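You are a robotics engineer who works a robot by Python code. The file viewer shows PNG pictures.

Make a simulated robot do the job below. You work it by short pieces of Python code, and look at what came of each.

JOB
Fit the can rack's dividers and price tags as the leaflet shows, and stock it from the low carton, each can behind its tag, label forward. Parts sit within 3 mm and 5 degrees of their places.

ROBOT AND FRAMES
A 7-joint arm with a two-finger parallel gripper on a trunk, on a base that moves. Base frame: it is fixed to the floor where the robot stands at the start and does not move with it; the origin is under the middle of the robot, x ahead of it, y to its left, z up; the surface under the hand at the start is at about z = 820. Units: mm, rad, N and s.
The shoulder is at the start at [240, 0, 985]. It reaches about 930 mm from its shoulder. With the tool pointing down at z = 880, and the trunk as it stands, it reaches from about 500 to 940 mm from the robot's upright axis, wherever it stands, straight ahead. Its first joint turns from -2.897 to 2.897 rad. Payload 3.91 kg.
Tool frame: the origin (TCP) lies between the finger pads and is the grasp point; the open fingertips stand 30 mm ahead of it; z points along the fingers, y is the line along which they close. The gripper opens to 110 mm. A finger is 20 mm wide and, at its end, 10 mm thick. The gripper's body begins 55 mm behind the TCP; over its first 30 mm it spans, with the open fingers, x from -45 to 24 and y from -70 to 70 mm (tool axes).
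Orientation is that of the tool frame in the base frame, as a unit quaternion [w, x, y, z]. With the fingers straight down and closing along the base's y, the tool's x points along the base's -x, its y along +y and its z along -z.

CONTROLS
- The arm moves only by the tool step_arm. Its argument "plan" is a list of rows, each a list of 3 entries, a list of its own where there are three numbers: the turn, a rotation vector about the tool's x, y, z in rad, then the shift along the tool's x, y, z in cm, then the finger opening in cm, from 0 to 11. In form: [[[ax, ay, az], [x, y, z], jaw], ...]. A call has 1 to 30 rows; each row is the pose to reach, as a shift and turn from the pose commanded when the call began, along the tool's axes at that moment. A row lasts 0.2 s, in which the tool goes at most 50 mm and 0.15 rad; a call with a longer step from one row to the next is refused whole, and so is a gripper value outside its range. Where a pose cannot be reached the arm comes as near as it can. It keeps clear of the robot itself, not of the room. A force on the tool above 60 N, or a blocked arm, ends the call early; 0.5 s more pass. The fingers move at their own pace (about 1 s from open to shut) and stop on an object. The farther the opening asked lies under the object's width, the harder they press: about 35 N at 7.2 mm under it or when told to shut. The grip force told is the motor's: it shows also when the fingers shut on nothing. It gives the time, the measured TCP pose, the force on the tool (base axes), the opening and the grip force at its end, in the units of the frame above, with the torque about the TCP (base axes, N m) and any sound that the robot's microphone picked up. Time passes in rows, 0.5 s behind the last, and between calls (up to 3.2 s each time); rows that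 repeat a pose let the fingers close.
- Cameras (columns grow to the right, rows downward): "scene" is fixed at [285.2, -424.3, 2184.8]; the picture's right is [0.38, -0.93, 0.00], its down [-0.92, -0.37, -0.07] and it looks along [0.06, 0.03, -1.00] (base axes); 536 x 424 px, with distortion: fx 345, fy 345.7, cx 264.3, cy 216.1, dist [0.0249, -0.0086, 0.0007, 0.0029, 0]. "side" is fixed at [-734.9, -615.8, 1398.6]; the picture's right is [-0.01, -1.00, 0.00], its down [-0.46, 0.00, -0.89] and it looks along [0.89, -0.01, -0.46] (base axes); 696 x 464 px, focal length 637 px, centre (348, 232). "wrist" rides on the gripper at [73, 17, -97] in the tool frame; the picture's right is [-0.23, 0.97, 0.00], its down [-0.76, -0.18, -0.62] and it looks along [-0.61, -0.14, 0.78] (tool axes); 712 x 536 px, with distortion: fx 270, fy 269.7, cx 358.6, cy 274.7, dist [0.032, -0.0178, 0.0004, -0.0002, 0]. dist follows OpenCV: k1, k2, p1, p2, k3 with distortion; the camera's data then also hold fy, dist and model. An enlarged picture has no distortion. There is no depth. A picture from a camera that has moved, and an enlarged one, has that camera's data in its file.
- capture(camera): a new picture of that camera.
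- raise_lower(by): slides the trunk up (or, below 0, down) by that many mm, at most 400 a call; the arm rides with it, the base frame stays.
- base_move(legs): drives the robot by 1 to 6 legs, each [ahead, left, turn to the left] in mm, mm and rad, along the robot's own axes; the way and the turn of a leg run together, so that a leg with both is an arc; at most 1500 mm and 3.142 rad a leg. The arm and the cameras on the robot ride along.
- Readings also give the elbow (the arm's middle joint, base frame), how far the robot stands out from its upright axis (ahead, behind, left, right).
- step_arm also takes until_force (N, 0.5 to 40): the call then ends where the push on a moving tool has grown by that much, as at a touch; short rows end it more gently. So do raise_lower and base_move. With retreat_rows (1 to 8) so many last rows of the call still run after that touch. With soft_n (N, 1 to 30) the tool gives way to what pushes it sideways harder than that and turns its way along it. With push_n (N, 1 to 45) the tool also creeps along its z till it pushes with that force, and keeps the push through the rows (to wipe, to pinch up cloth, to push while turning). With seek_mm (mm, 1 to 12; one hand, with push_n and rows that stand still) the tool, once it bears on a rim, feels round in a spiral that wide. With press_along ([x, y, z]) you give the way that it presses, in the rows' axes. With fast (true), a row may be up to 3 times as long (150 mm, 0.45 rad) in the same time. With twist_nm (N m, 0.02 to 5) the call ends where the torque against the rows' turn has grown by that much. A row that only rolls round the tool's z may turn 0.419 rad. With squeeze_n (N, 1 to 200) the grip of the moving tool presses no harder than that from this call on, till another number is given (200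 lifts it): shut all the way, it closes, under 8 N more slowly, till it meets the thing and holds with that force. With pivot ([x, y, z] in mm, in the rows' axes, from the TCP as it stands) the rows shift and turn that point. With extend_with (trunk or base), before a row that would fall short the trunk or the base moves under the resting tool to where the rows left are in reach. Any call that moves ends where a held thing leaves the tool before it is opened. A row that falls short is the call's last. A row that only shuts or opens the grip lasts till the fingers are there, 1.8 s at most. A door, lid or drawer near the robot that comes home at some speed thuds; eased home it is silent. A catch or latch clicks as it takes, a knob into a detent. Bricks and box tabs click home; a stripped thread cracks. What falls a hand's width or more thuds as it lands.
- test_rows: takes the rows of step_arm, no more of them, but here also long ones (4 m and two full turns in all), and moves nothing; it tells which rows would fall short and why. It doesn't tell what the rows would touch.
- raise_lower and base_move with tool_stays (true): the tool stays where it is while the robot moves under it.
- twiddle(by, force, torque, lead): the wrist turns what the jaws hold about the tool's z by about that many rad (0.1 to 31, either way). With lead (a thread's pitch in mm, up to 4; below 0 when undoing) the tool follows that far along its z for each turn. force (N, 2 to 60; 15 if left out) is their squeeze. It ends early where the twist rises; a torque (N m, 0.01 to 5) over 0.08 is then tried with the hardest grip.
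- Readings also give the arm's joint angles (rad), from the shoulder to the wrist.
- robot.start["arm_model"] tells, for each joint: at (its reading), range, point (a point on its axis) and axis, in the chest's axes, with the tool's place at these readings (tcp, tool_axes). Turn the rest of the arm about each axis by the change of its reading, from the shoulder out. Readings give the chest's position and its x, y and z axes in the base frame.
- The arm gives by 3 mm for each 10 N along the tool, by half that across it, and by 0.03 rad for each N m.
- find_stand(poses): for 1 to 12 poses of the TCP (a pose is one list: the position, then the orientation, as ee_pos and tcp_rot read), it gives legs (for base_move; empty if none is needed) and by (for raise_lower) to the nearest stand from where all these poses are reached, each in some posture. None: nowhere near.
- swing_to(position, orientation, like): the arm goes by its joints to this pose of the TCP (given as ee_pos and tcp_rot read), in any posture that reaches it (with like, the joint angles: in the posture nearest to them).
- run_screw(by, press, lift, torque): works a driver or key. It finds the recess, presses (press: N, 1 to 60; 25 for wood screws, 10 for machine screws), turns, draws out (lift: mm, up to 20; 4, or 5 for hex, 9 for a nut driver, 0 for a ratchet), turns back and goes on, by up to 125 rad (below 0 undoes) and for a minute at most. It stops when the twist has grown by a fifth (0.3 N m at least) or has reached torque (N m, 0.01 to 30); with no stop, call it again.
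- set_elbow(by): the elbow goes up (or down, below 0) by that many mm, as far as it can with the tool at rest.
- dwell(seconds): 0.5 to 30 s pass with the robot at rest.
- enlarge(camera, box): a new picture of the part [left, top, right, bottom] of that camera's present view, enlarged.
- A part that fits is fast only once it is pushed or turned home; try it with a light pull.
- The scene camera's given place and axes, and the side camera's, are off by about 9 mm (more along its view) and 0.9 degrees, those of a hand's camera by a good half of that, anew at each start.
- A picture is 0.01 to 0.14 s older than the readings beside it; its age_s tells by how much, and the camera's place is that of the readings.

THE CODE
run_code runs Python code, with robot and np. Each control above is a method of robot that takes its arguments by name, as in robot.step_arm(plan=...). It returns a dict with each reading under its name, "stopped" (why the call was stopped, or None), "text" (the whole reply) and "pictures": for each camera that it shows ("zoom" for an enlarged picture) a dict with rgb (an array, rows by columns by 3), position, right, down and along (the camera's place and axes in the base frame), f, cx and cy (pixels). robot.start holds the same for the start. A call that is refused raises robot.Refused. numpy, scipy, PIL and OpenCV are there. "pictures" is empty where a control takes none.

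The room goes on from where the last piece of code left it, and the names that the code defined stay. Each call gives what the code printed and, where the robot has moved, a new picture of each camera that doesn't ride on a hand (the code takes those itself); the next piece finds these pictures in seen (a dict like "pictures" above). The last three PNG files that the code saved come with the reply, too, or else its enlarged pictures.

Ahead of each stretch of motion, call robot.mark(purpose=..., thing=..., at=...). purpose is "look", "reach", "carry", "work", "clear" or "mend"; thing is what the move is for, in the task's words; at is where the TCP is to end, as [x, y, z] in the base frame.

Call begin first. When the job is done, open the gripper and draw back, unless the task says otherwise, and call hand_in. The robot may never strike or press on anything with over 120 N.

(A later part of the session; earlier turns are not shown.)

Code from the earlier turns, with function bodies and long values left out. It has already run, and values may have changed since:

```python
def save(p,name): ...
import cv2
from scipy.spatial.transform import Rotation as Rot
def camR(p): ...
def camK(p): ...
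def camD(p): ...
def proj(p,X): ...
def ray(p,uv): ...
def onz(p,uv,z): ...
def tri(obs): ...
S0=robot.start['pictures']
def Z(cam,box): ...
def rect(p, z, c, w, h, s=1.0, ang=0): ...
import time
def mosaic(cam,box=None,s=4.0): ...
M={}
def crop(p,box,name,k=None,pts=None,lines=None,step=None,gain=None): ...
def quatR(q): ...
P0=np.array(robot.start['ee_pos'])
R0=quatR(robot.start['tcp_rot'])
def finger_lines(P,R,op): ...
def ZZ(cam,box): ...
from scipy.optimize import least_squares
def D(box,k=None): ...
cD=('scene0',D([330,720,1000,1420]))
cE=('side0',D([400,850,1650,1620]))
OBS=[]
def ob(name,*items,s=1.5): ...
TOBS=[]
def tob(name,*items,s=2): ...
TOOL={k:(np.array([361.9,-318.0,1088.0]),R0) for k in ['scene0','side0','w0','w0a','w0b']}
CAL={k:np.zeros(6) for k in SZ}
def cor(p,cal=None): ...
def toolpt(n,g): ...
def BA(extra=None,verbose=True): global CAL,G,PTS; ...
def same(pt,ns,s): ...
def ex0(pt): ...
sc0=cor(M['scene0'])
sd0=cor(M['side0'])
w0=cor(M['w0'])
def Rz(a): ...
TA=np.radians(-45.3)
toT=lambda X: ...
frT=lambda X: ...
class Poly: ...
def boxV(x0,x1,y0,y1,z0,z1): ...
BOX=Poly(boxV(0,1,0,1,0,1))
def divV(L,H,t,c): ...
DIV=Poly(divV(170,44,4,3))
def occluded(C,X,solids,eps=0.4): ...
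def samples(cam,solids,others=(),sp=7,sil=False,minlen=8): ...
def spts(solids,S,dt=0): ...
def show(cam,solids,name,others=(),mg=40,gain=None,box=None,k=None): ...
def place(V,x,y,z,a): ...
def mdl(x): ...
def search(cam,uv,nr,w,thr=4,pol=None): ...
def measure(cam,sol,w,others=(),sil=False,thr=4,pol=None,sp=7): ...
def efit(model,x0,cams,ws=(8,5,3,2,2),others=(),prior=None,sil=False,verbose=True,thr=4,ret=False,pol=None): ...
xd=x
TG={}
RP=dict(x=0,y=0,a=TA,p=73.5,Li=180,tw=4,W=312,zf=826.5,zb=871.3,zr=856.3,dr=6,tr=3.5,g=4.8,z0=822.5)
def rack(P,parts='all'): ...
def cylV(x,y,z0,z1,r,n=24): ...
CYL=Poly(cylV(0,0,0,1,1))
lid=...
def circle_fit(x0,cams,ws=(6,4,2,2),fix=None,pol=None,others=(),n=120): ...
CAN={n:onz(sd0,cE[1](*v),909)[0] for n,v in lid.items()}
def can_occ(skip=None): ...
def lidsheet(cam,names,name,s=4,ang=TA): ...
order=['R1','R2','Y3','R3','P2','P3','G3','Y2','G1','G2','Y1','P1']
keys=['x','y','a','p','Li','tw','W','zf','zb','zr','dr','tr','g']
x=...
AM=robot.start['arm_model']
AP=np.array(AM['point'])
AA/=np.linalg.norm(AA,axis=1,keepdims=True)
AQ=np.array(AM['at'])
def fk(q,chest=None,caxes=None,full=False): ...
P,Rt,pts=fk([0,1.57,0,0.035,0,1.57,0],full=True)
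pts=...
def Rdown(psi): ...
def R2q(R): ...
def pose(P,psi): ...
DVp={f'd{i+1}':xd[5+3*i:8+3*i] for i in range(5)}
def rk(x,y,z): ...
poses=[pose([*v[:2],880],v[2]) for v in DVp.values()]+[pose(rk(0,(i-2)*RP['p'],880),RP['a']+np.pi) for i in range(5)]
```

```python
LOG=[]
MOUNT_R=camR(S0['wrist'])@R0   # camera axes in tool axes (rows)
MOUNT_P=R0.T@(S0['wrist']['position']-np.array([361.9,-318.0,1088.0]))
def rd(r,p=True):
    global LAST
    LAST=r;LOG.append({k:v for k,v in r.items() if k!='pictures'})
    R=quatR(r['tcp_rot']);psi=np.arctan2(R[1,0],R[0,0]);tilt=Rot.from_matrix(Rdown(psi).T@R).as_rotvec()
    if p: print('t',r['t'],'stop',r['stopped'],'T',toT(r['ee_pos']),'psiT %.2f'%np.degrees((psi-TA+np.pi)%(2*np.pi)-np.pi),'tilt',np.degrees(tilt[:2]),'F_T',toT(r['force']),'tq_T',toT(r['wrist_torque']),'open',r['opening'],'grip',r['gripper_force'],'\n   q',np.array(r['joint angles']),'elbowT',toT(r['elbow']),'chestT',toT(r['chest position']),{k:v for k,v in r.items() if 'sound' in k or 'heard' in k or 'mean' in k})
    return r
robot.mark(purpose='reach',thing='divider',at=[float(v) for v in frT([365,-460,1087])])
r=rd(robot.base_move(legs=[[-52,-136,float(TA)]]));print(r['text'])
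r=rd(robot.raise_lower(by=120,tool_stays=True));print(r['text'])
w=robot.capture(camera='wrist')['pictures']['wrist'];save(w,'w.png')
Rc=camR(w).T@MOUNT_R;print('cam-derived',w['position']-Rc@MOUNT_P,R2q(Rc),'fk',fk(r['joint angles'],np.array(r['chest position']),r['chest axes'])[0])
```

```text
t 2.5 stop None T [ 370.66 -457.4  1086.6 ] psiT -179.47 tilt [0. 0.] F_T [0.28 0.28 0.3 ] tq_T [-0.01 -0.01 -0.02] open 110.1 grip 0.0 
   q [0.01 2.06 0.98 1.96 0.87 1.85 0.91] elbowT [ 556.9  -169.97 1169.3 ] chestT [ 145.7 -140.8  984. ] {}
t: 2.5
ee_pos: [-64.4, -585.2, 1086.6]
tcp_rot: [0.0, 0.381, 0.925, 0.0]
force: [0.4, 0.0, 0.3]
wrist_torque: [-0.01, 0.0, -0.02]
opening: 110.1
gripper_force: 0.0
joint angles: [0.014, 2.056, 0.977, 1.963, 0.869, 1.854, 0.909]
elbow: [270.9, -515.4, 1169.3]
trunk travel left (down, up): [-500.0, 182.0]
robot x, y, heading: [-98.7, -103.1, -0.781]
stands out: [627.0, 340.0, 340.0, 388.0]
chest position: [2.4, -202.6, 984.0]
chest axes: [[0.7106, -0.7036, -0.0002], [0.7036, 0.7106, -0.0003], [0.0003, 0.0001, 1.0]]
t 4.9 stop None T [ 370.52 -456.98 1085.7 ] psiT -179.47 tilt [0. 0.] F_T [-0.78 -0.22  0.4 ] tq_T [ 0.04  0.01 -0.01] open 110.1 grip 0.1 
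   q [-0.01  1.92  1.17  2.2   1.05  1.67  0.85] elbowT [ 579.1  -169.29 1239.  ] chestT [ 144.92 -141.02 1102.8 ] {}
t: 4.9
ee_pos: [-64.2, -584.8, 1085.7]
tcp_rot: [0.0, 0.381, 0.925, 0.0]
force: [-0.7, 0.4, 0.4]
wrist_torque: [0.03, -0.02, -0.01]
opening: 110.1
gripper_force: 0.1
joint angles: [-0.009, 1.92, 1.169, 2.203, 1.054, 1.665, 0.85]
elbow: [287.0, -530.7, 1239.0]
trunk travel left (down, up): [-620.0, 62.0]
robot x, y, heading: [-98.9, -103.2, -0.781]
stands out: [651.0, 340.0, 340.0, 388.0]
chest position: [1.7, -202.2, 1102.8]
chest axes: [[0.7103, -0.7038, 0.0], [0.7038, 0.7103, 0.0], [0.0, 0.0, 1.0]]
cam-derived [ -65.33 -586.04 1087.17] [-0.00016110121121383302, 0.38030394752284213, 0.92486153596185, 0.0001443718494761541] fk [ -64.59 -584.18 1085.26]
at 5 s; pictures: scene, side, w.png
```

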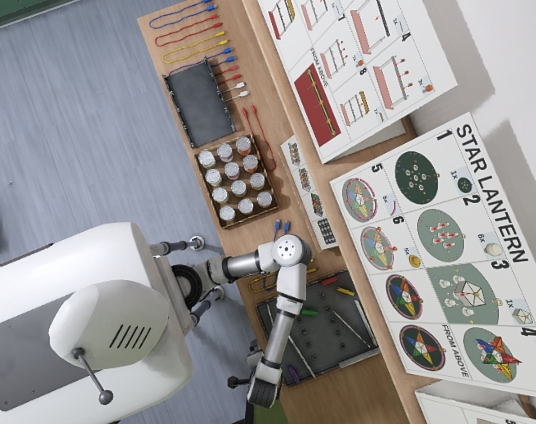

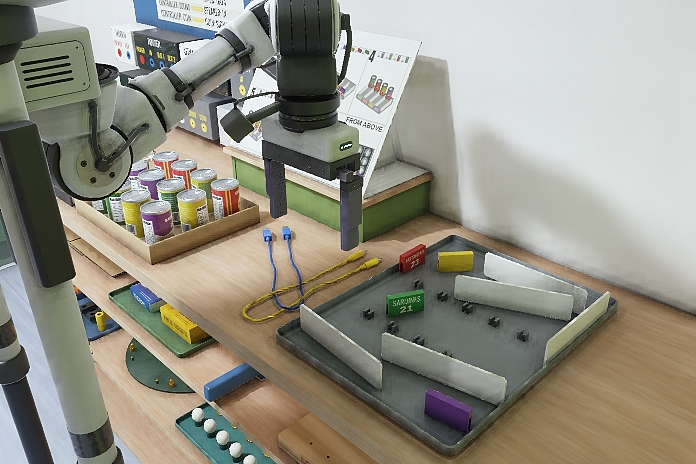

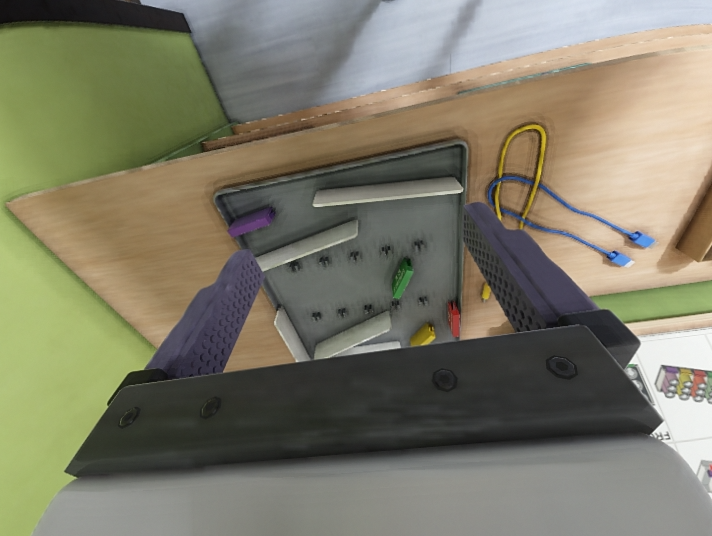

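```python
def curpose(): return np.array(LAST['ee_pos'],float),quatR(LAST['tcp_rot'])
def keep(name,p): 
    M[name]=p;TOOL[name]=curpose();return p
keep('w1',mosaic('wrist',[180,100,712,380],4))
keep('side1',mosaic('side',[215,85,380,260],6))
keep('scene1',mosaic('scene',[150,45,290,235],6))
crop(M['w1'],[0,0,4000,4000],'z1.png');crop(M['side1'],[0,0,4000,4000],'z2.png',gain=0.7);crop(M['scene1'],[0,0,4000,4000],'z3.png')
for k in('w1','side1','scene1'): print(M[k]['rgb'].shape)
```

```text
(1155, 2160, 3)
(1052, 990, 3)
(1126, 841, 3)
at 5 s; pictures: z1.png, z2.png, z3.png
```

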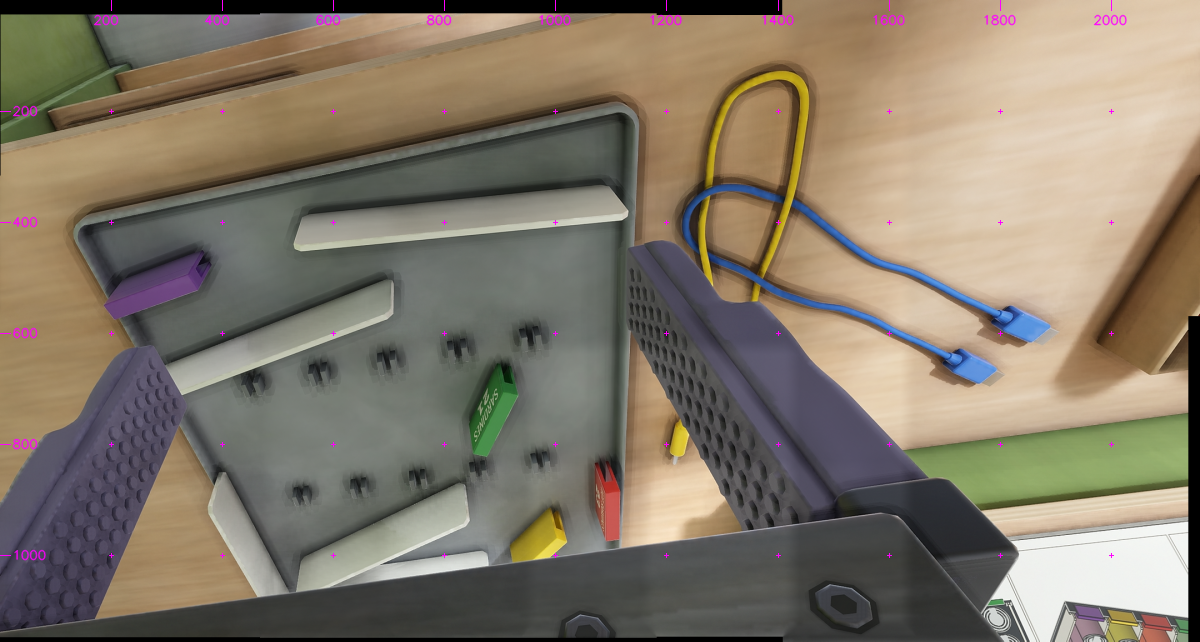

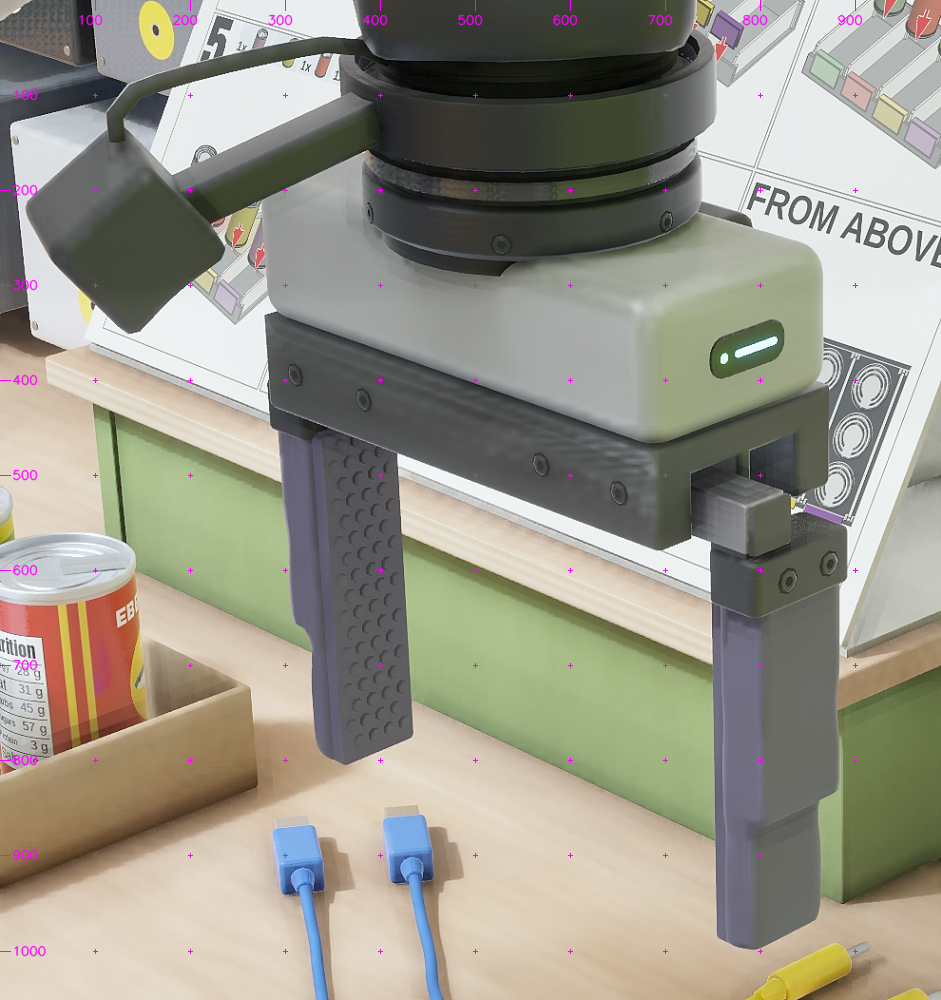

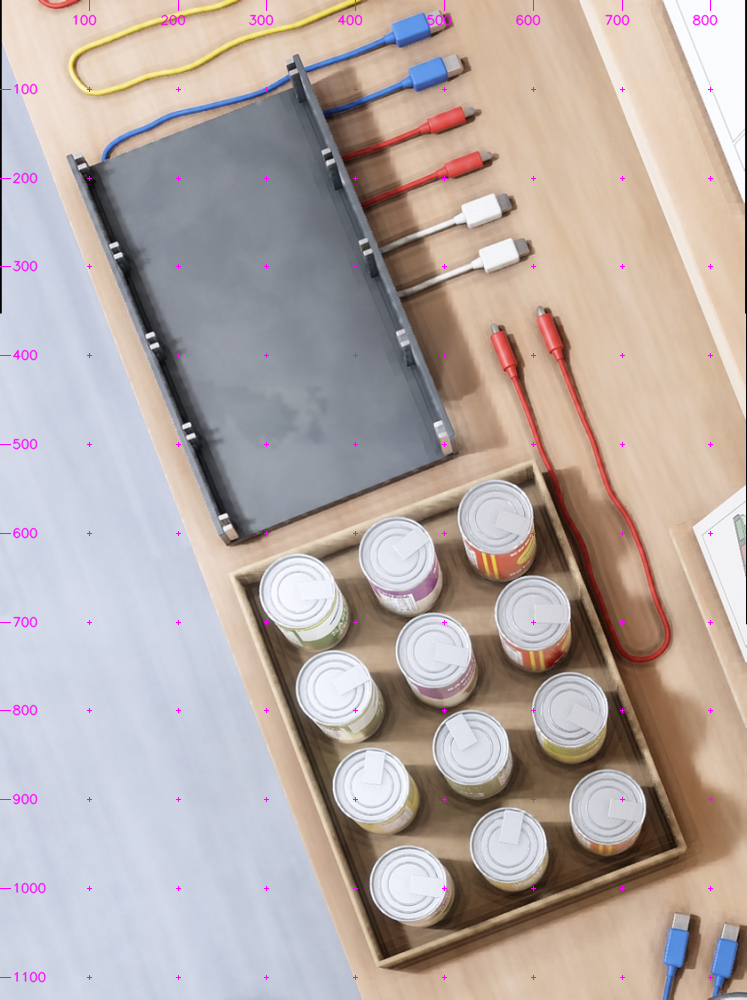

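```python
VAR={};PRI={}
def var(k,v,sig=None,mean=None):
    VAR[k]=np.array(v,float).ravel()
    PRI[k]=(np.array(v if mean is None else mean,float).ravel().copy(),np.broadcast_to(np.array(1e3 if sig is None else sig,float),VAR[k].shape).copy())
for k,s in(('scene',1),('side',1),('wrist',.55)): var(k,CAL[k],np.array([.009,.009,.009,5,5,8])*s,np.zeros(6))
var('g',G,[1,.5,.7,5,5,5,5],[10,55,30,24,25,47,-65])
for n in PTS: var('p_'+n,PTS[n])
STOP={};VS={}
def addstop(s,P,R): STOP[s]=(np.array(P,float),R);var('s_'+s,np.zeros(6),[.0012,.0012,.0012,.5,.5,.5])
addstop('0',P0,R0);addstop('1',*curpose())
for v in['scene0','side0','w0','w0a','w0b']: VS[v]='0'
for v in['scene1','side1','w1']: VS[v]='1'
def toolat(s,V=VAR):
    P,R=STOP[s];d=V['s_'+s];return P+d[3:],Rot.from_rotvec(d[:3]).as_matrix()@R
def view(v,V=VAR):
    p=M[v]
    if p['cam']=='wrist':
        P,R=toolat(VS[v],V);p=dict(p);p['position']=P+R@MOUNT_P;p['right'],p['down'],p['along']=MOUNT_R@R.T
    return cor(p,V)
def vkeys(v): return ['wrist','s_'+VS[v]] if M[v]['cam']=='wrist' else [M[v]['cam']]
def solve(blocks,free=None,it=6,verbose=True):
    keys=sorted({k for b in blocks for k in b[0] if free is None or k in free});off={};n=0
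    for k in keys: off[k]=n;n+=len(VAR[k])
    for _ in range(it):
        H=np.zeros((n,n));g=np.zeros(n);cost=0
        for ks,f,c in blocks:
            r=f(VAR);w=1/(1+(r/c)**2);cost+=np.sum(c*c*np.log1p((r/c)**2));J=[];ix=[]
            for k in ks:
                if k not in off: continue
                for j in range(len(VAR[k])):
                    o=VAR[k][j];VAR[k][j]=o+1e-5;J.append((f(VAR)-r)/1e-5);VAR[k][j]=o;ix.append(off[k]+j)
            if not J: continue
            J=np.array(J);H[np.ix_(ix,ix)]+=(J*w)@J.T;g[ix]+=J@(w*r)
        for k in keys:
            m,s=PRI[k];i=np.arange(off[k],off[k]+len(m));H[i,i]+=1/s**2;g[i]+=(VAR[k]-m)/s**2
        dx=-np.linalg.solve(H,g)
        for k in keys: VAR[k]+=dx[off[k]:off[k]+len(VAR[k])]
    sd=np.sqrt(np.diag(np.linalg.inv(H)));global SD;SD={k:sd[off[k]:off[k]+len(VAR[k])] for k in keys}
    if verbose: print('cost',round(cost,1))
def pblocks():
    B=[]
    for n,v,uv,s in OBS: B.append((vkeys(v)+['p_'+n],lambda V,n=n,v=v,uv=uv,s=s:(proj(view(v,V),V['p_'+n])[0]-uv)/s,2))
    for n,v,uv,s in TOBS:
        def f(V,n=n,v=v,uv=uv,s=s):
            P,R=toolat(VS[v],V);return (proj(view(v,V),P+R@toolpt(n,V['g']))[0]-uv)/s
        B.append((list(set(vkeys(v)+['g','s_'+VS[v]])),f,2))
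    ks=['p_'+n for n in PTS];B.append((ks,lambda V:np.array(ex0({n:V['p_'+n] for n in PTS})),3))
    return B
var('ddim',xd[:4],[2,2,.5,1]);var('trayz',[827],3);var('tdim',[59,11,33],[2,1,2])
for n,v in DVp.items(): var(n,v,[5,5,.1])
for n,v in TG.items(): var(n,v[:3],[5,5,.1])
RK=['p','Li','tw','W','zf','zb','zr','dr','tr','g']
var('rpose',[RP['x'],RP['y'],RP['a'],0],[5,5,.05,3]);var('rdim',[RP[k] for k in RK],[1,2,.7,2,1.5,1.5,1.5,1,.6,.6])
def rackP(V=VAR,pk='rpose'):
    P=dict(RP,**dict(zip(RK,V['rdim'])));P['x'],P['y'],P['a']=V[pk][:3]
    for k in('zf','zb','zr','z0'): P[k]+=V[pk][3]
    return P
POL={'green':[-1,2,-1],'purple':[0,-1,1],'yellow':[1,1,-2],'red':[2,-1,-1]}
OBJ={}
for n in DVp: OBJ[n]=dict(keys=[n,'ddim','trayz'],f=lambda V,n=n:[(DIV,place(divV(*V['ddim']),V[n][0],V[n][1],V['trayz'][0],V[n][2]))],sil=True,pol=[1,1,1])
def tagV(V): L,t,H=V['tdim'];return boxV(-L/2,L/2,-t/2,t/2,0,H)
for n in TG: OBJ[n]=dict(keys=[n,'tdim','trayz'],f=lambda V,n=n:[(BOX,place(tagV(V),V[n][0],V[n][1],V['trayz'][0],V[n][2]))],sil=True,pol=POL[n])
OBJ['rack']=dict(keys=['rpose','rdim'],f=lambda V:rack(rackP(V)),sil=False,pol=None)
def hand_occ(P,R,op):
    S=[boxV(-26,25,-66,66,-130,-53)]
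    for s in(1,-1):
        S.append(boxV(-11,11,*sorted([s*(op/2-1),s*(op/2+11.5)]),-10,31));S.append(boxV(-13,13,*sorted([s*(op/2-1),s*(op/2+19)]),-60,5));S.append(boxV(-17,17,*sorted([s*(op/2-1),s*(op/2+22)]),-60,-38))
    return [(BOX,V@R.T+P) for V in S]
OPEN={'0':110,'1':110}
def vocc(v): return hand_occ(*toolat(VS[v]),OPEN[VS[v]])
def eblock(o,v,w,others=(),sig=1.0):
    O=OBJ[o];cam=view(v);d=measure(cam,O['f'](VAR),w,list(others)+vocc(v),O['sil'],4,O['pol'],sp=9)
    if d is None: return None
    _,S,q,nr,wt=d;k=1/np.sqrt(max(1,len(S)/40))/sig
    return (vkeys(v)+O['keys'],lambda V:np.sum((proj(view(v,V),spts(O['f'](V),S))-q)*nr,1)*wt*k,max(.7,w/4)*k)
var('cdim',[27.05,909.1],[1,3])
for n in CAN: var(n,CAN[n][:2],5)
def cblock(n,v,w,sig=1.0,others=None):
    c=view(v);a=np.arange(90)*2*np.pi/90
    pts=lambda V,a:np.c_[V[n][0]+V['cdim'][0]*np.cos(a),V[n][1]+V['cdim'][0]*np.sin(a),np.full(len(a),V['cdim'][1])]
    X=pts(VAR,a);uv=proj(c,X);tg=proj(c,pts(VAR,a+.01))-uv;tg/=np.linalg.norm(tg,axis=1,keepdims=True);nr=np.c_[-tg[:,1],tg[:,0]]
    H,W=c['rgb'].shape[:2];far=np.sum((X-c['position'])[:,:2]*np.c_[np.cos(a),np.sin(a)],1)>0
    ok=far&(uv[:,0]>8)&(uv[:,0]<W-8)&(uv[:,1]>8)&(uv[:,1]<H-8)&~occluded(c['position'],X,vocc(v))
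    if ok.sum()<8: return None
    q,o2,wt=search(c,uv[ok],nr[ok],w,5);a=a[ok][o2];q=q[o2];nr=nr[ok][o2];wt=wt[o2]/sig
    return (vkeys(v)+[n,'cdim'],lambda V:np.sum((proj(view(v,V),pts(V,a))-q)*nr,1)*wt,max(.7,w/4)/sig)
cS=('side1',D([0,0,990,1052]));cT=('w1',D([0,0,2160,1155]))
tob('s2+',(cS,295,374),s=1.5);tob('s1+',(cS,363,399),s=1.5);tob('s1-',(cS,541,464),s=1.5);tob('s2-',(cS,619,492),s=1.5)
tob('f++',(cS,342,765),s=3);tob('f-+',(cS,413,738),s=3)
TRAY=list(DVp)+list(TG)
EV=[(o,v) for o in TRAY for v in('scene0','side0','w1')]+[('rack',v) for v in('scene1','side0','w0')]
CV=[(n,v) for n in CAN for v in('scene1','side0','w0')]
def allblocks(w):
    B=pblocks()
    for o,v in EV:
        oth=can_occ() if o=='rack' else [s for m in TRAY if m!=o for s in OBJ[m]['f'](VAR)]
        B.append(eblock(o,v,w,oth,sig=1.5))
    B+=[cblock(n,v,w,sig=2) for n,v in CV]
    return [b for b in B if b is not None]
def report():
    for k in('scene','side','wrist'): print(k,np.degrees(VAR[k][:3]),VAR[k][3:],'sd',np.degrees(SD[k][:3]),SD[k][3:])
    for k in VAR:
        if k.startswith('s_'): print(k,np.degrees(VAR[k][:3]),VAR[k][3:])
    for k in('g','ddim','tdim','trayz','cdim','rpose','rdim'): print(k,VAR[k])
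t0=time.time()
solve(pblocks(),it=3)
for w in(7,4,2.5): solve(allblocks(w),it=3)
report();print(time.time()-t0)
show(view('w1'),[s for m in TRAY for s in OBJ[m]['f'](VAR)],'z1.png',vocc('w1'))
show(view('scene1'),OBJ['rack']['f'](VAR),'z2.png',gain=.7);
```

```text
cost 33.6
cost 1117.6
cost 289.5
cost 144.2
scene [-0.14 -0.42  0.58] [13.72  4.49 -7.72] sd [0.09 0.09 0.06] [2.18 2.07 1.72]
side [ 0.12 -0.15 -0.62] [ 3.82 -2.73  9.15] sd [0.03 0.06 0.04] [1.05 0.84 1.5 ]
wrist [-0.01  0.05  0.24] [ 2.37 -4.14  2.19] sd [0.06 0.06 0.05] [0.14 0.46 0.66]
s_0 [ 0.01 -0.01 -0.05] [-0.18  0.11  0.05]
s_1 [0.01 0.   0.05] [0.37 0.25 0.06]
g [  9.55  55.71  29.56  23.43  25.1   45.74 -64.35]
ddim [177.89  44.16   3.71   3.82]
tdim [58.89 10.13 33.38]
trayz [824.56]
cdim [ 27.08 907.42]
rpose [694.81   2.02  -0.79  -1.18]
rdim [ 74.72 181.26   4.76 313.39 829.11 870.81 856.75   6.83   3.59   5.03]
12.061974287033081
at 5 s; pictures: z1.png, z2.png
```

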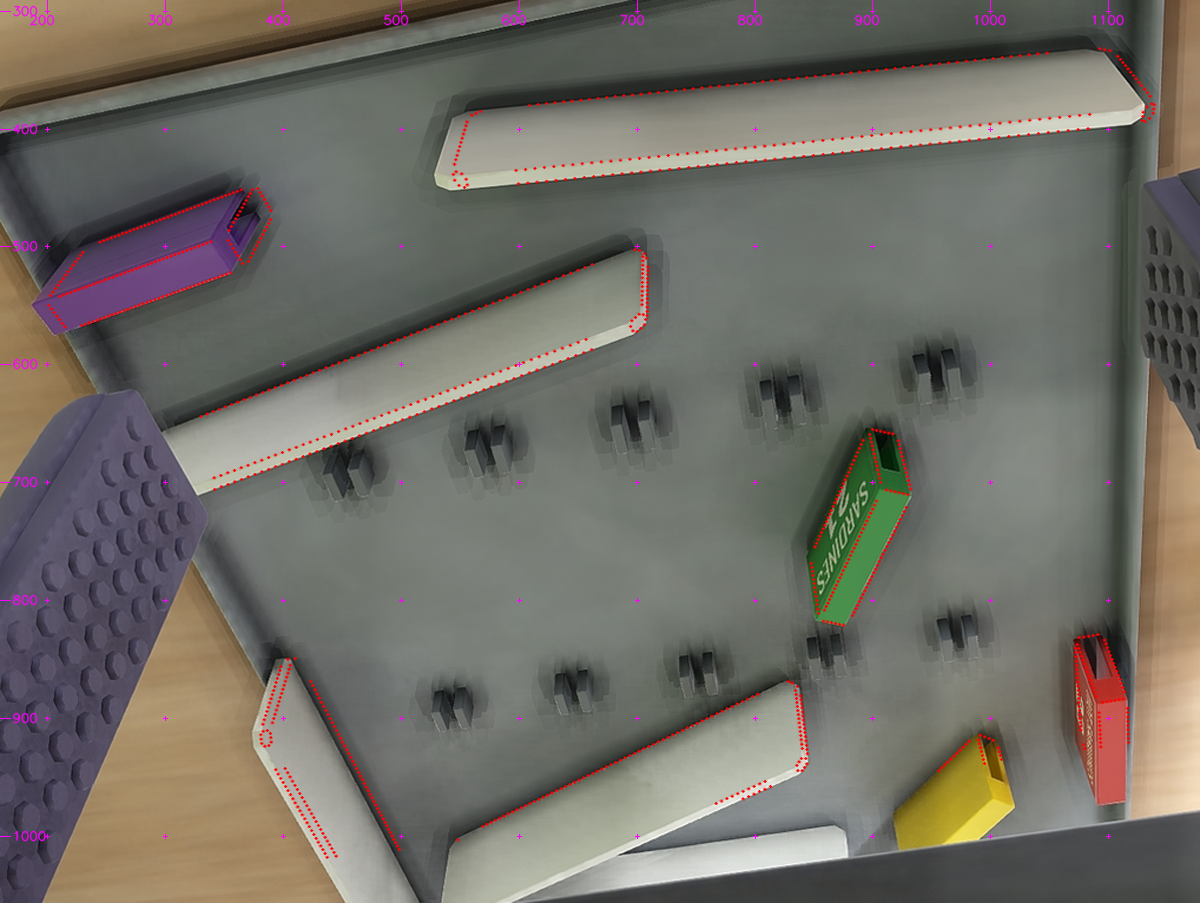

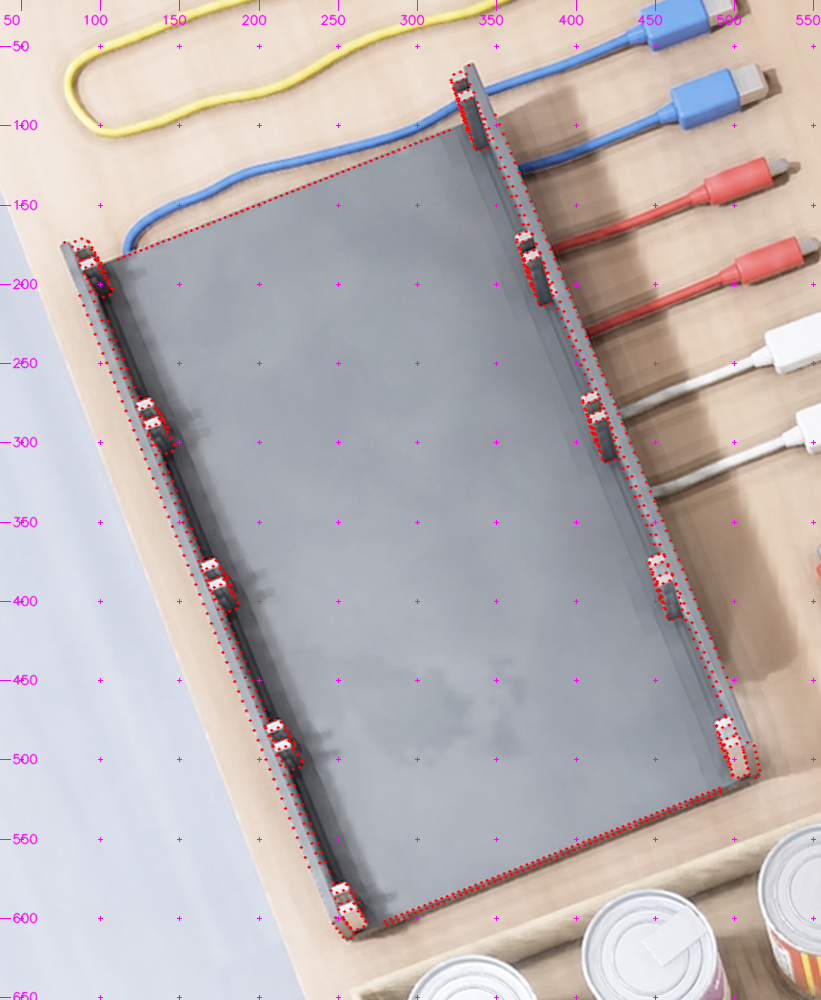

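```python
ob('b1l',(cT,1050,329),s=3);ob('yp2',(cT,675,464),s=2);ob('pu2',(cT,115,319),s=2);ob('pu1',(cT,106,302),s=2);ob('re1',(cT,606,541),s=2);ob('gr1',(cT,474,454),s=2);ob('gr2',(cT,504,397),s=2)
OBS[:]=[o for o in OBS if not(o[0]=='b1l' and o[1]=='w1')]
def allblocks(w,wide={}):
    B=pblocks()
    for o,v in EV:
        oth=can_occ() if o=='rack' else [s for m in TRAY if m!=o for s in OBJ[m]['f'](VAR)]
        B.append(eblock(o,v,wide.get(v,w) if o!='rack' else min(w,3),oth,sig=1.5))
    B+=[cblock(n,v,w,sig=2) for n,v in CV]
    return [b for b in B if b is not None]
for w,w1 in((5,22),(4,14),(4,8),(3,5),(2.5,3)): solve(allblocks(w,{'w1':w1}),it=3)
report()
show(view('w1'),[s for m in TRAY for s in OBJ[m]['f'](VAR)],'z1.png',vocc('w1'))
for ks,f,c in pblocks()[:-1]:
    r=f(VAR)
    if np.abs(r).max()>2: print(ks,r)
```

```text
cost 405.6
cost 288.0
cost 274.1
cost 192.1
cost 139.6
scene [ 0.07 -0.59  0.59] [ 9.97 -0.1  -9.45] sd [0.08 0.09 0.06] [2.13 1.92 1.67]
side [ 0.08 -0.19 -0.59] [ 3.19 -2.18  8.54] sd [0.03 0.06 0.03] [1.04 0.8  1.44]
wrist [0.01 0.07 0.24] [ 2.39 -4.19  2.19] sd [0.06 0.06 0.05] [0.13 0.46 0.66]
s_0 [-0.01 -0.01 -0.04] [-0.26  0.12  0.19]
s_1 [0.01 0.01 0.04] [ 0.5   0.35 -0.09]
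g [  9.56  55.72  29.57  23.5   25.09  45.72 -64.36]
ddim [178.2   44.12   3.76   3.58]
tdim [59.35 10.86 33.08]
trayz [824.48]
cdim [ 27.09 907.52]
rpose [694.36   1.35  -0.79  -1.08]
rdim [ 74.67 181.18   4.77 312.95 829.27 870.96 856.39   6.84   3.67   5.07]
['wrist', 's_0', 'p_riserL'] [-0.46  2.28]
['wrist', 's_1', 'p_gr2'] [ 0.8  -4.82]
at 5 s; pictures: z1.png
```

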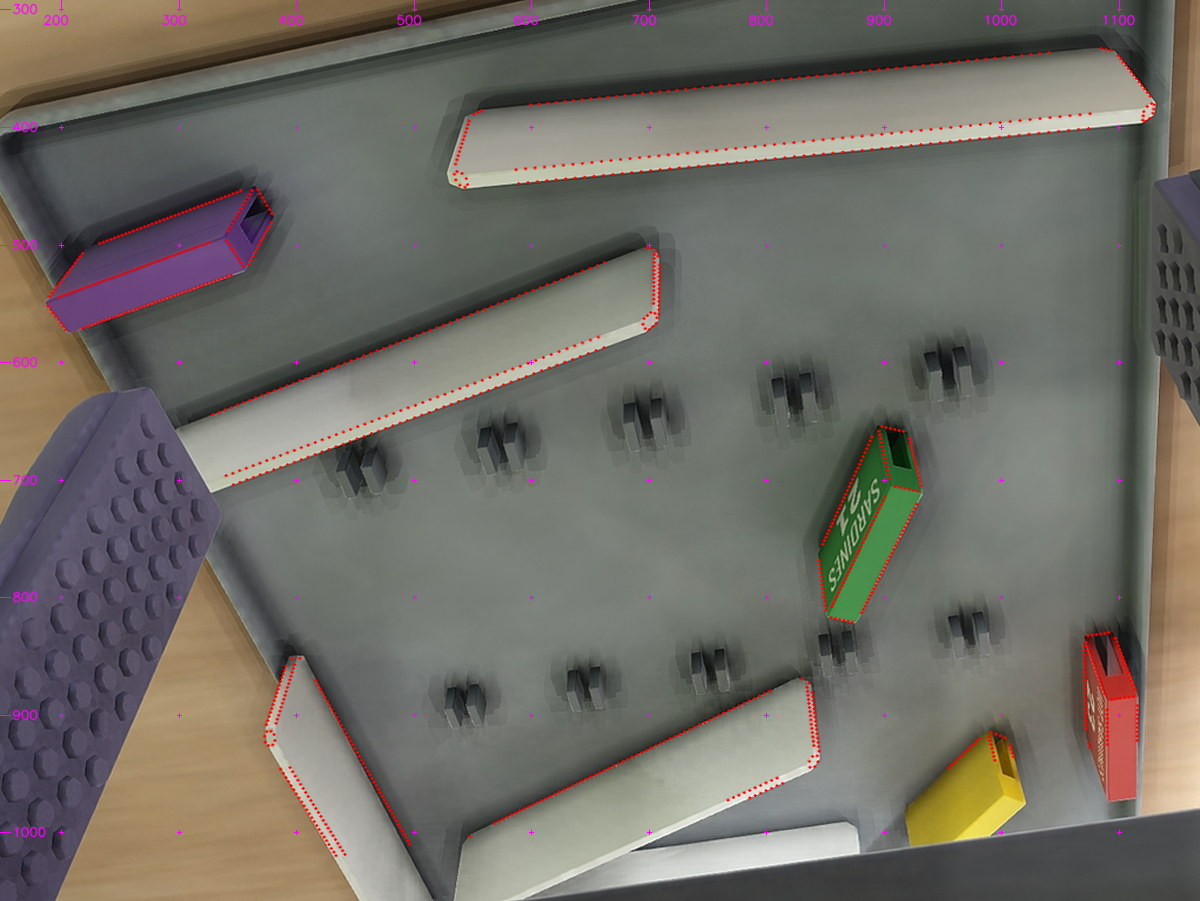

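```python
def wrap(a): return (a+np.pi)%(2*np.pi)-np.pi
def psi_of(R): return np.arctan2(R[1,0],R[0,0])
CMD={}
def resync(keep_psi=False):
    P,R=curpose();ps=psi_of(R)
    if 'psi' in CMD: ps=CMD['psi']+(0 if keep_psi else wrap(ps-CMD['psi']))
    CMD.update(P=P,psi=ps)
resync();CMD['psi']=TA+np.radians(-179.47);CMD['jaw']=110
def plan_path(wps,blend=60,v=46,wv=0.142,acc=0.3,vend=None):
    W=[np.r_[CMD['P'],CMD['psi']]]+[np.r_[p,a] for p,a in wps];pts=[W[0]]
    bl=np.broadcast_to(blend,len(W))
    for i in range(1,len(W)-1):
        a,b,c=W[i-1],W[i],W[i+1];la=np.linalg.norm((b-a)[:3])+1e-9;lc=np.linalg.norm((c-b)[:3])+1e-9
        A=b+(a-b)*min(bl[i-1]/la,1 if i==1 else .5);C=b+(c-b)*min(bl[i-1]/lc,1 if i==len(W)-2 else .5)
        for t in np.linspace(0,1,25): pts.append((1-t)**2*A+2*t*(1-t)*b+t*t*C)
    pts.append(W[-1]);pts=np.array(pts);d=np.diff(pts,axis=0)
    s=np.r_[0,np.cumsum(np.maximum(np.linalg.norm(d[:,:3],axis=1)/v,np.abs(d[:,3])/wv))];L=s[-1]
    n=1
    while True:
        i=np.arange(n);sp=np.minimum(1,np.minimum((i+.75)*acc,(n-i-.4)*acc))
        if sp.sum()>=L: break
        n+=1
    ss=np.cumsum(sp)/sp.sum()*L
    return np.stack([np.interp(ss,s,pts[:,j]) for j in range(4)],1)
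def to_rows(path,jaws):
    Rc=Rdown(CMD['psi'])
    return [[[0.,0.,float(-(p[3]-CMD['psi']))],[float(v) for v in Rc.T@(p[:3]-CMD['P'])/10],float(j/10)] for p,j in zip(path,jaws)]
def run_path(path,jaws=None,test=False,p=True,**kw):
    if jaws is None: jaws=CMD['jaw']
    jaws=np.broadcast_to(jaws,len(path));rows=to_rows(path,jaws)
    if test:
        t=robot.test_rows(plan=rows);print(len(rows),'rows:',t['text']);return t
    r=rd(robot.step_arm(plan=rows,**kw),p);CMD['jaw']=float(jaws[-1])
    if r['stopped']: resync(True)
    else:
        CMD.update(P=np.array(path[-1][:3]),psi=float(path[-1][3]))
        if p: print('   err_T',toT(np.array(r['ee_pos'])-CMD['P']),'dpsi %.2f'%np.degrees(wrap(psi_of(quatR(r['tcp_rot']))-CMD['psi'])))
    ex=[l for l in r['text'].split('\n') if l.split(':')[0] not in('t','ee_pos','tcp_rot','force','wrist_torque','opening','gripper_force','joint angles','elbow','trunk travel left (down, up)','robot x, y, heading','stands out','chest position','chest axes')]
    if ex: print('   ',ex)
    return r
def near(a,ref): return ref+wrap(a-ref)
def mark(purpose,thing,at): robot.mark(purpose=purpose,thing=thing,at=[float(round(v,1)) for v in at])
def dtop(): return VAR['trayz'][0]+VAR['ddim'][1]
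ps=near(VAR['d4'][2],CMD['psi']);print(np.degrees(ps-TA))
hov=np.r_[VAR['d4'][:2],dtop()+3+75]
path=plan_path([(hov+[0,0,40],ps),(hov,ps)],blend=60)
run_path(path,30,test=True);print(toT(path[:,:3]))
```

```text
-89.2253489954924
15 rows: every row is in reach
[[ 378.17 -458.67 1083.77]
 [ 396.04 -462.6  1079.28]
 [ 424.1  -468.79 1072.21]
 [ 458.13 -476.29 1063.65]
 [ 492.15 -483.79 1055.09]
 [ 526.18 -491.29 1046.52]
 [ 560.2  -498.79 1037.96]
 [ 594.22 -506.28 1029.4 ]
 [ 628.25 -513.78 1020.83]
 [ 662.27 -521.28 1012.27]
 [ 696.29 -528.78 1003.71]
 [ 730.32 -536.28  993.06]
 [ 755.69 -541.87  973.77]
 [ 763.67 -543.63  954.5 ]
 [ 764.29 -543.77  946.59]]
at 5 s; pictures: scene, side
```

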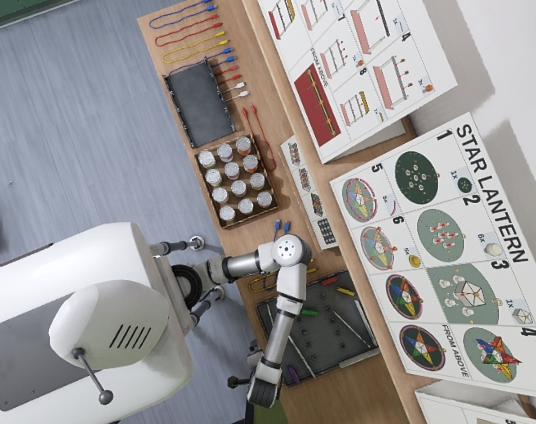

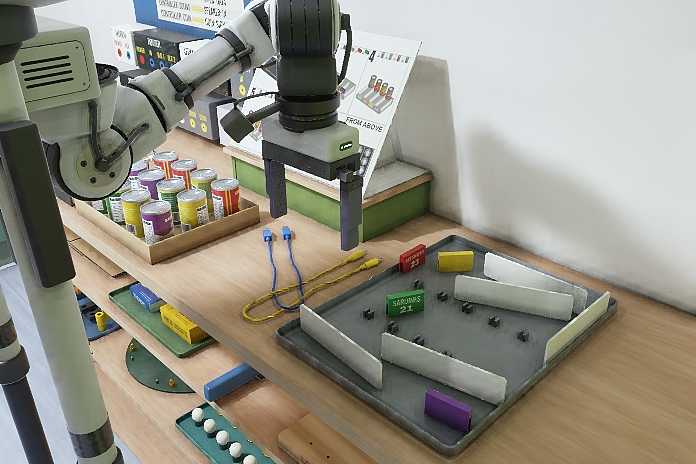

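```python
mark('reach','divider',hov-[0,0,75])
run_path(path,np.interp(np.arange(len(path)),[0,9],[104,30]))
NS=[1]
def newstop():
    NS[0]+=1;s=str(NS[0]);addstop(s,*curpose());OPEN[s]=LAST['opening'];return s
def grab(name,p,s): M[name]=p;VS[name]=s;return view(name)
def wcap():
    w=robot.capture(camera='wrist')['pictures']['wrist'];w=dict(w,cam='wrist');Rc=camR(w).T@MOUNT_R;P,R=curpose()
    print('   cam-ee_T',toT(w['position']-Rc@MOUNT_P-P),'drot',np.degrees(Rot.from_matrix(Rc@R.T).as_rotvec()),'fk-ee_T',toT(fk(LAST['joint angles'],np.array(LAST['chest position']),LAST['chest axes'])[0]-P))
    return w
s=newstop();w=wcap();save(w,'w.png')
c=grab('w2',mosaic('wrist',[150,0,600,400],3),s)
show(c,[x for m in TRAY for x in OBJ[m]['f'](VAR)],'z1.png',vocc('w2'),box=[0,0,3000,3000]);
```

```text
t 8.2 stop None T [ 764.49 -545.5   948.9 ] psiT -89.27 tilt [-0.11 -0.04] F_T [ 0.71 -0.14 -1.  ] tq_T [0.02 0.01 0.02] open 29.9 grip 0.1 
   q [0.15 1.73 1.7  1.04 1.36 1.54 0.39] elbowT [ 592.9  -226.57 1158.2 ] chestT [ 144.92 -140.88 1102.8 ] {}
   err_T [ 0.2  -1.73  2.31] dpsi -0.04
    ["joints allow a turn about the tool's z of: [2.618, -3.491]"]
   cam-ee_T [0.06 0.36 1.02] drot [-0.  0. -0.] fk-ee_T [-1.47  1.02 -1.42]
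at 8 s; pictures: scene, side, w.png, z1.png
```

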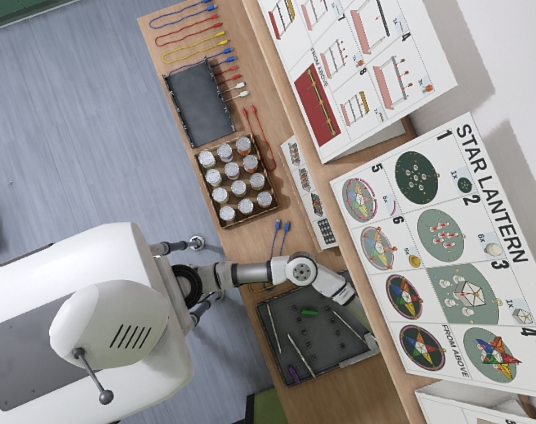

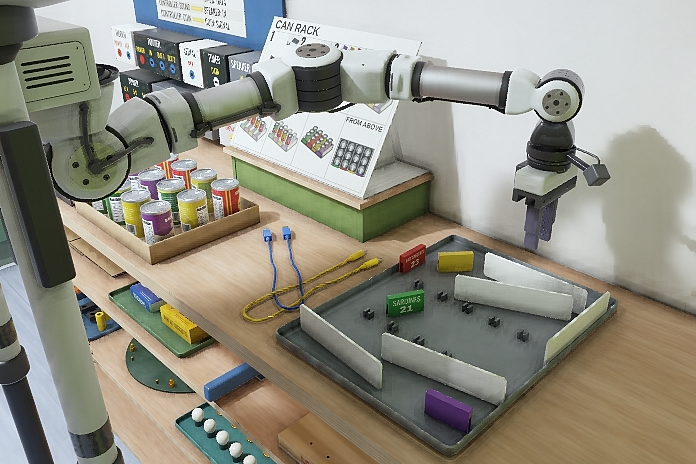

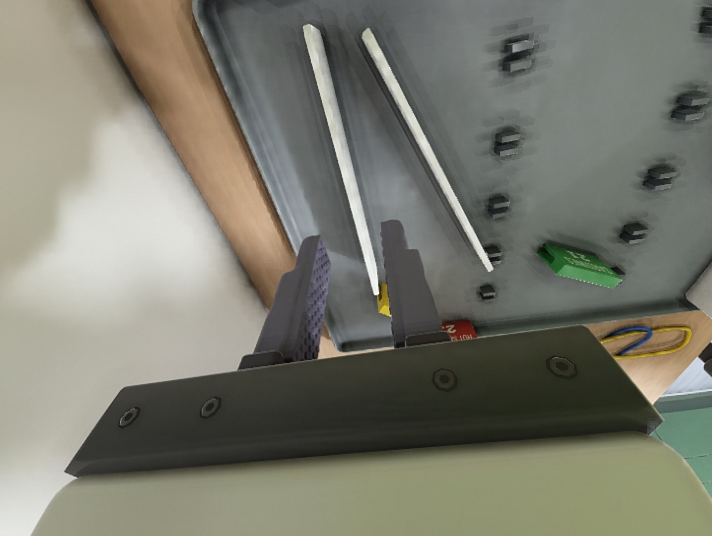

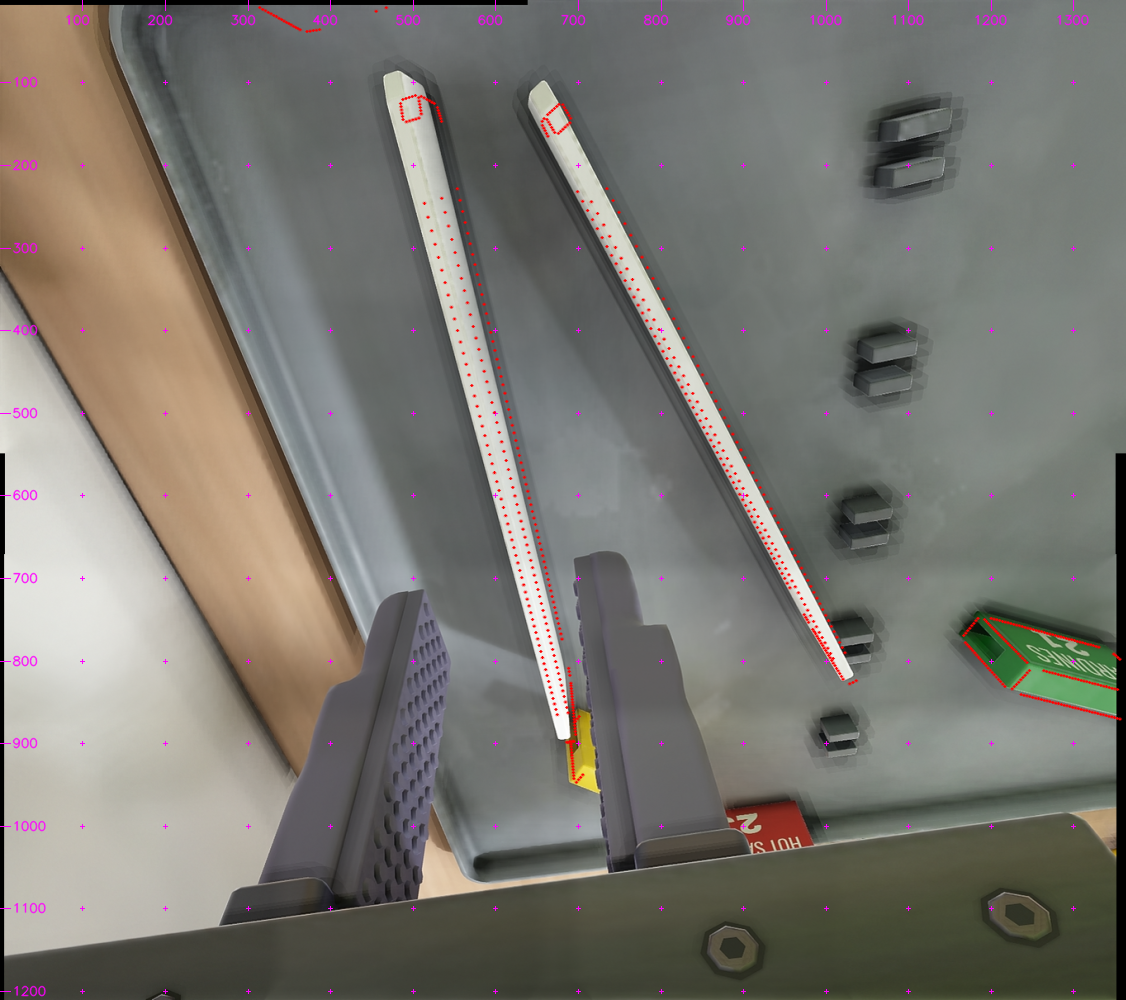

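```python
c=grab('side2',ZZ('side',[490,150,620,260]),s)
P,R=toolat(s)
crop(c,[0,0,3000,3000],'z1.png',k=1.8,lines=[proj(c,l) for l in finger_lines(P,R,29.9)],pts=proj(c,[P+R@toolpt(n,VAR['g']) for n in('s2+','s1+','s1-','s2-')]),gain=.7)
EV+=[(o,'w2') for o in('d3','d4','green')]
for w,w2 in((4,35),(4,25),(4,12),(3,6),(2.5,3)): solve(allblocks(w,{'w2':w2,'w1':w+2}),it=3)
report()
show(view('w2'),[x for m in TRAY for x in OBJ[m]['f'](VAR)],'z2.png',vocc('w2'),box=[300,0,1400,1000]);
```

```text
cost 280.0
cost 247.9
cost 238.7
cost 173.5
cost 151.2
scene [ 0.1  -0.68  0.59] [  8.78  -1.13 -11.95] sd [0.08 0.09 0.05] [2.09 1.87 1.42]
side [ 0.1  -0.21 -0.59] [ 3.8  -2.12  6.15] sd [0.03 0.04 0.03] [0.82 0.78 1.15]
wrist [0.   0.11 0.23] [ 2.55 -4.01  2.35] sd [0.06 0.05 0.04] [0.12 0.45 0.65]
s_0 [-0.02 -0.01 -0.03] [-0.06 -0.07  0.33]
s_1 [-0.    0.03  0.04] [ 0.08 -0.06  0.08]
s_2 [ 0.03  0.01 -0.02] [ 0.14  0.76 -0.26]
g [  9.53  55.63  29.49  23.11  25.16  45.84 -64.27]
ddim [180.11  44.1    3.91   3.66]
tdim [59.49 10.89 33.16]
trayz [823.81]
cdim [ 27.16 906.98]
rpose [695.63   1.64  -0.79  -2.  ]
rdim [ 74.78 181.58   4.8  313.15 829.47 871.19 855.32   6.88   3.74   5.08]
at 8 s; pictures: z1.png, z2.png
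```

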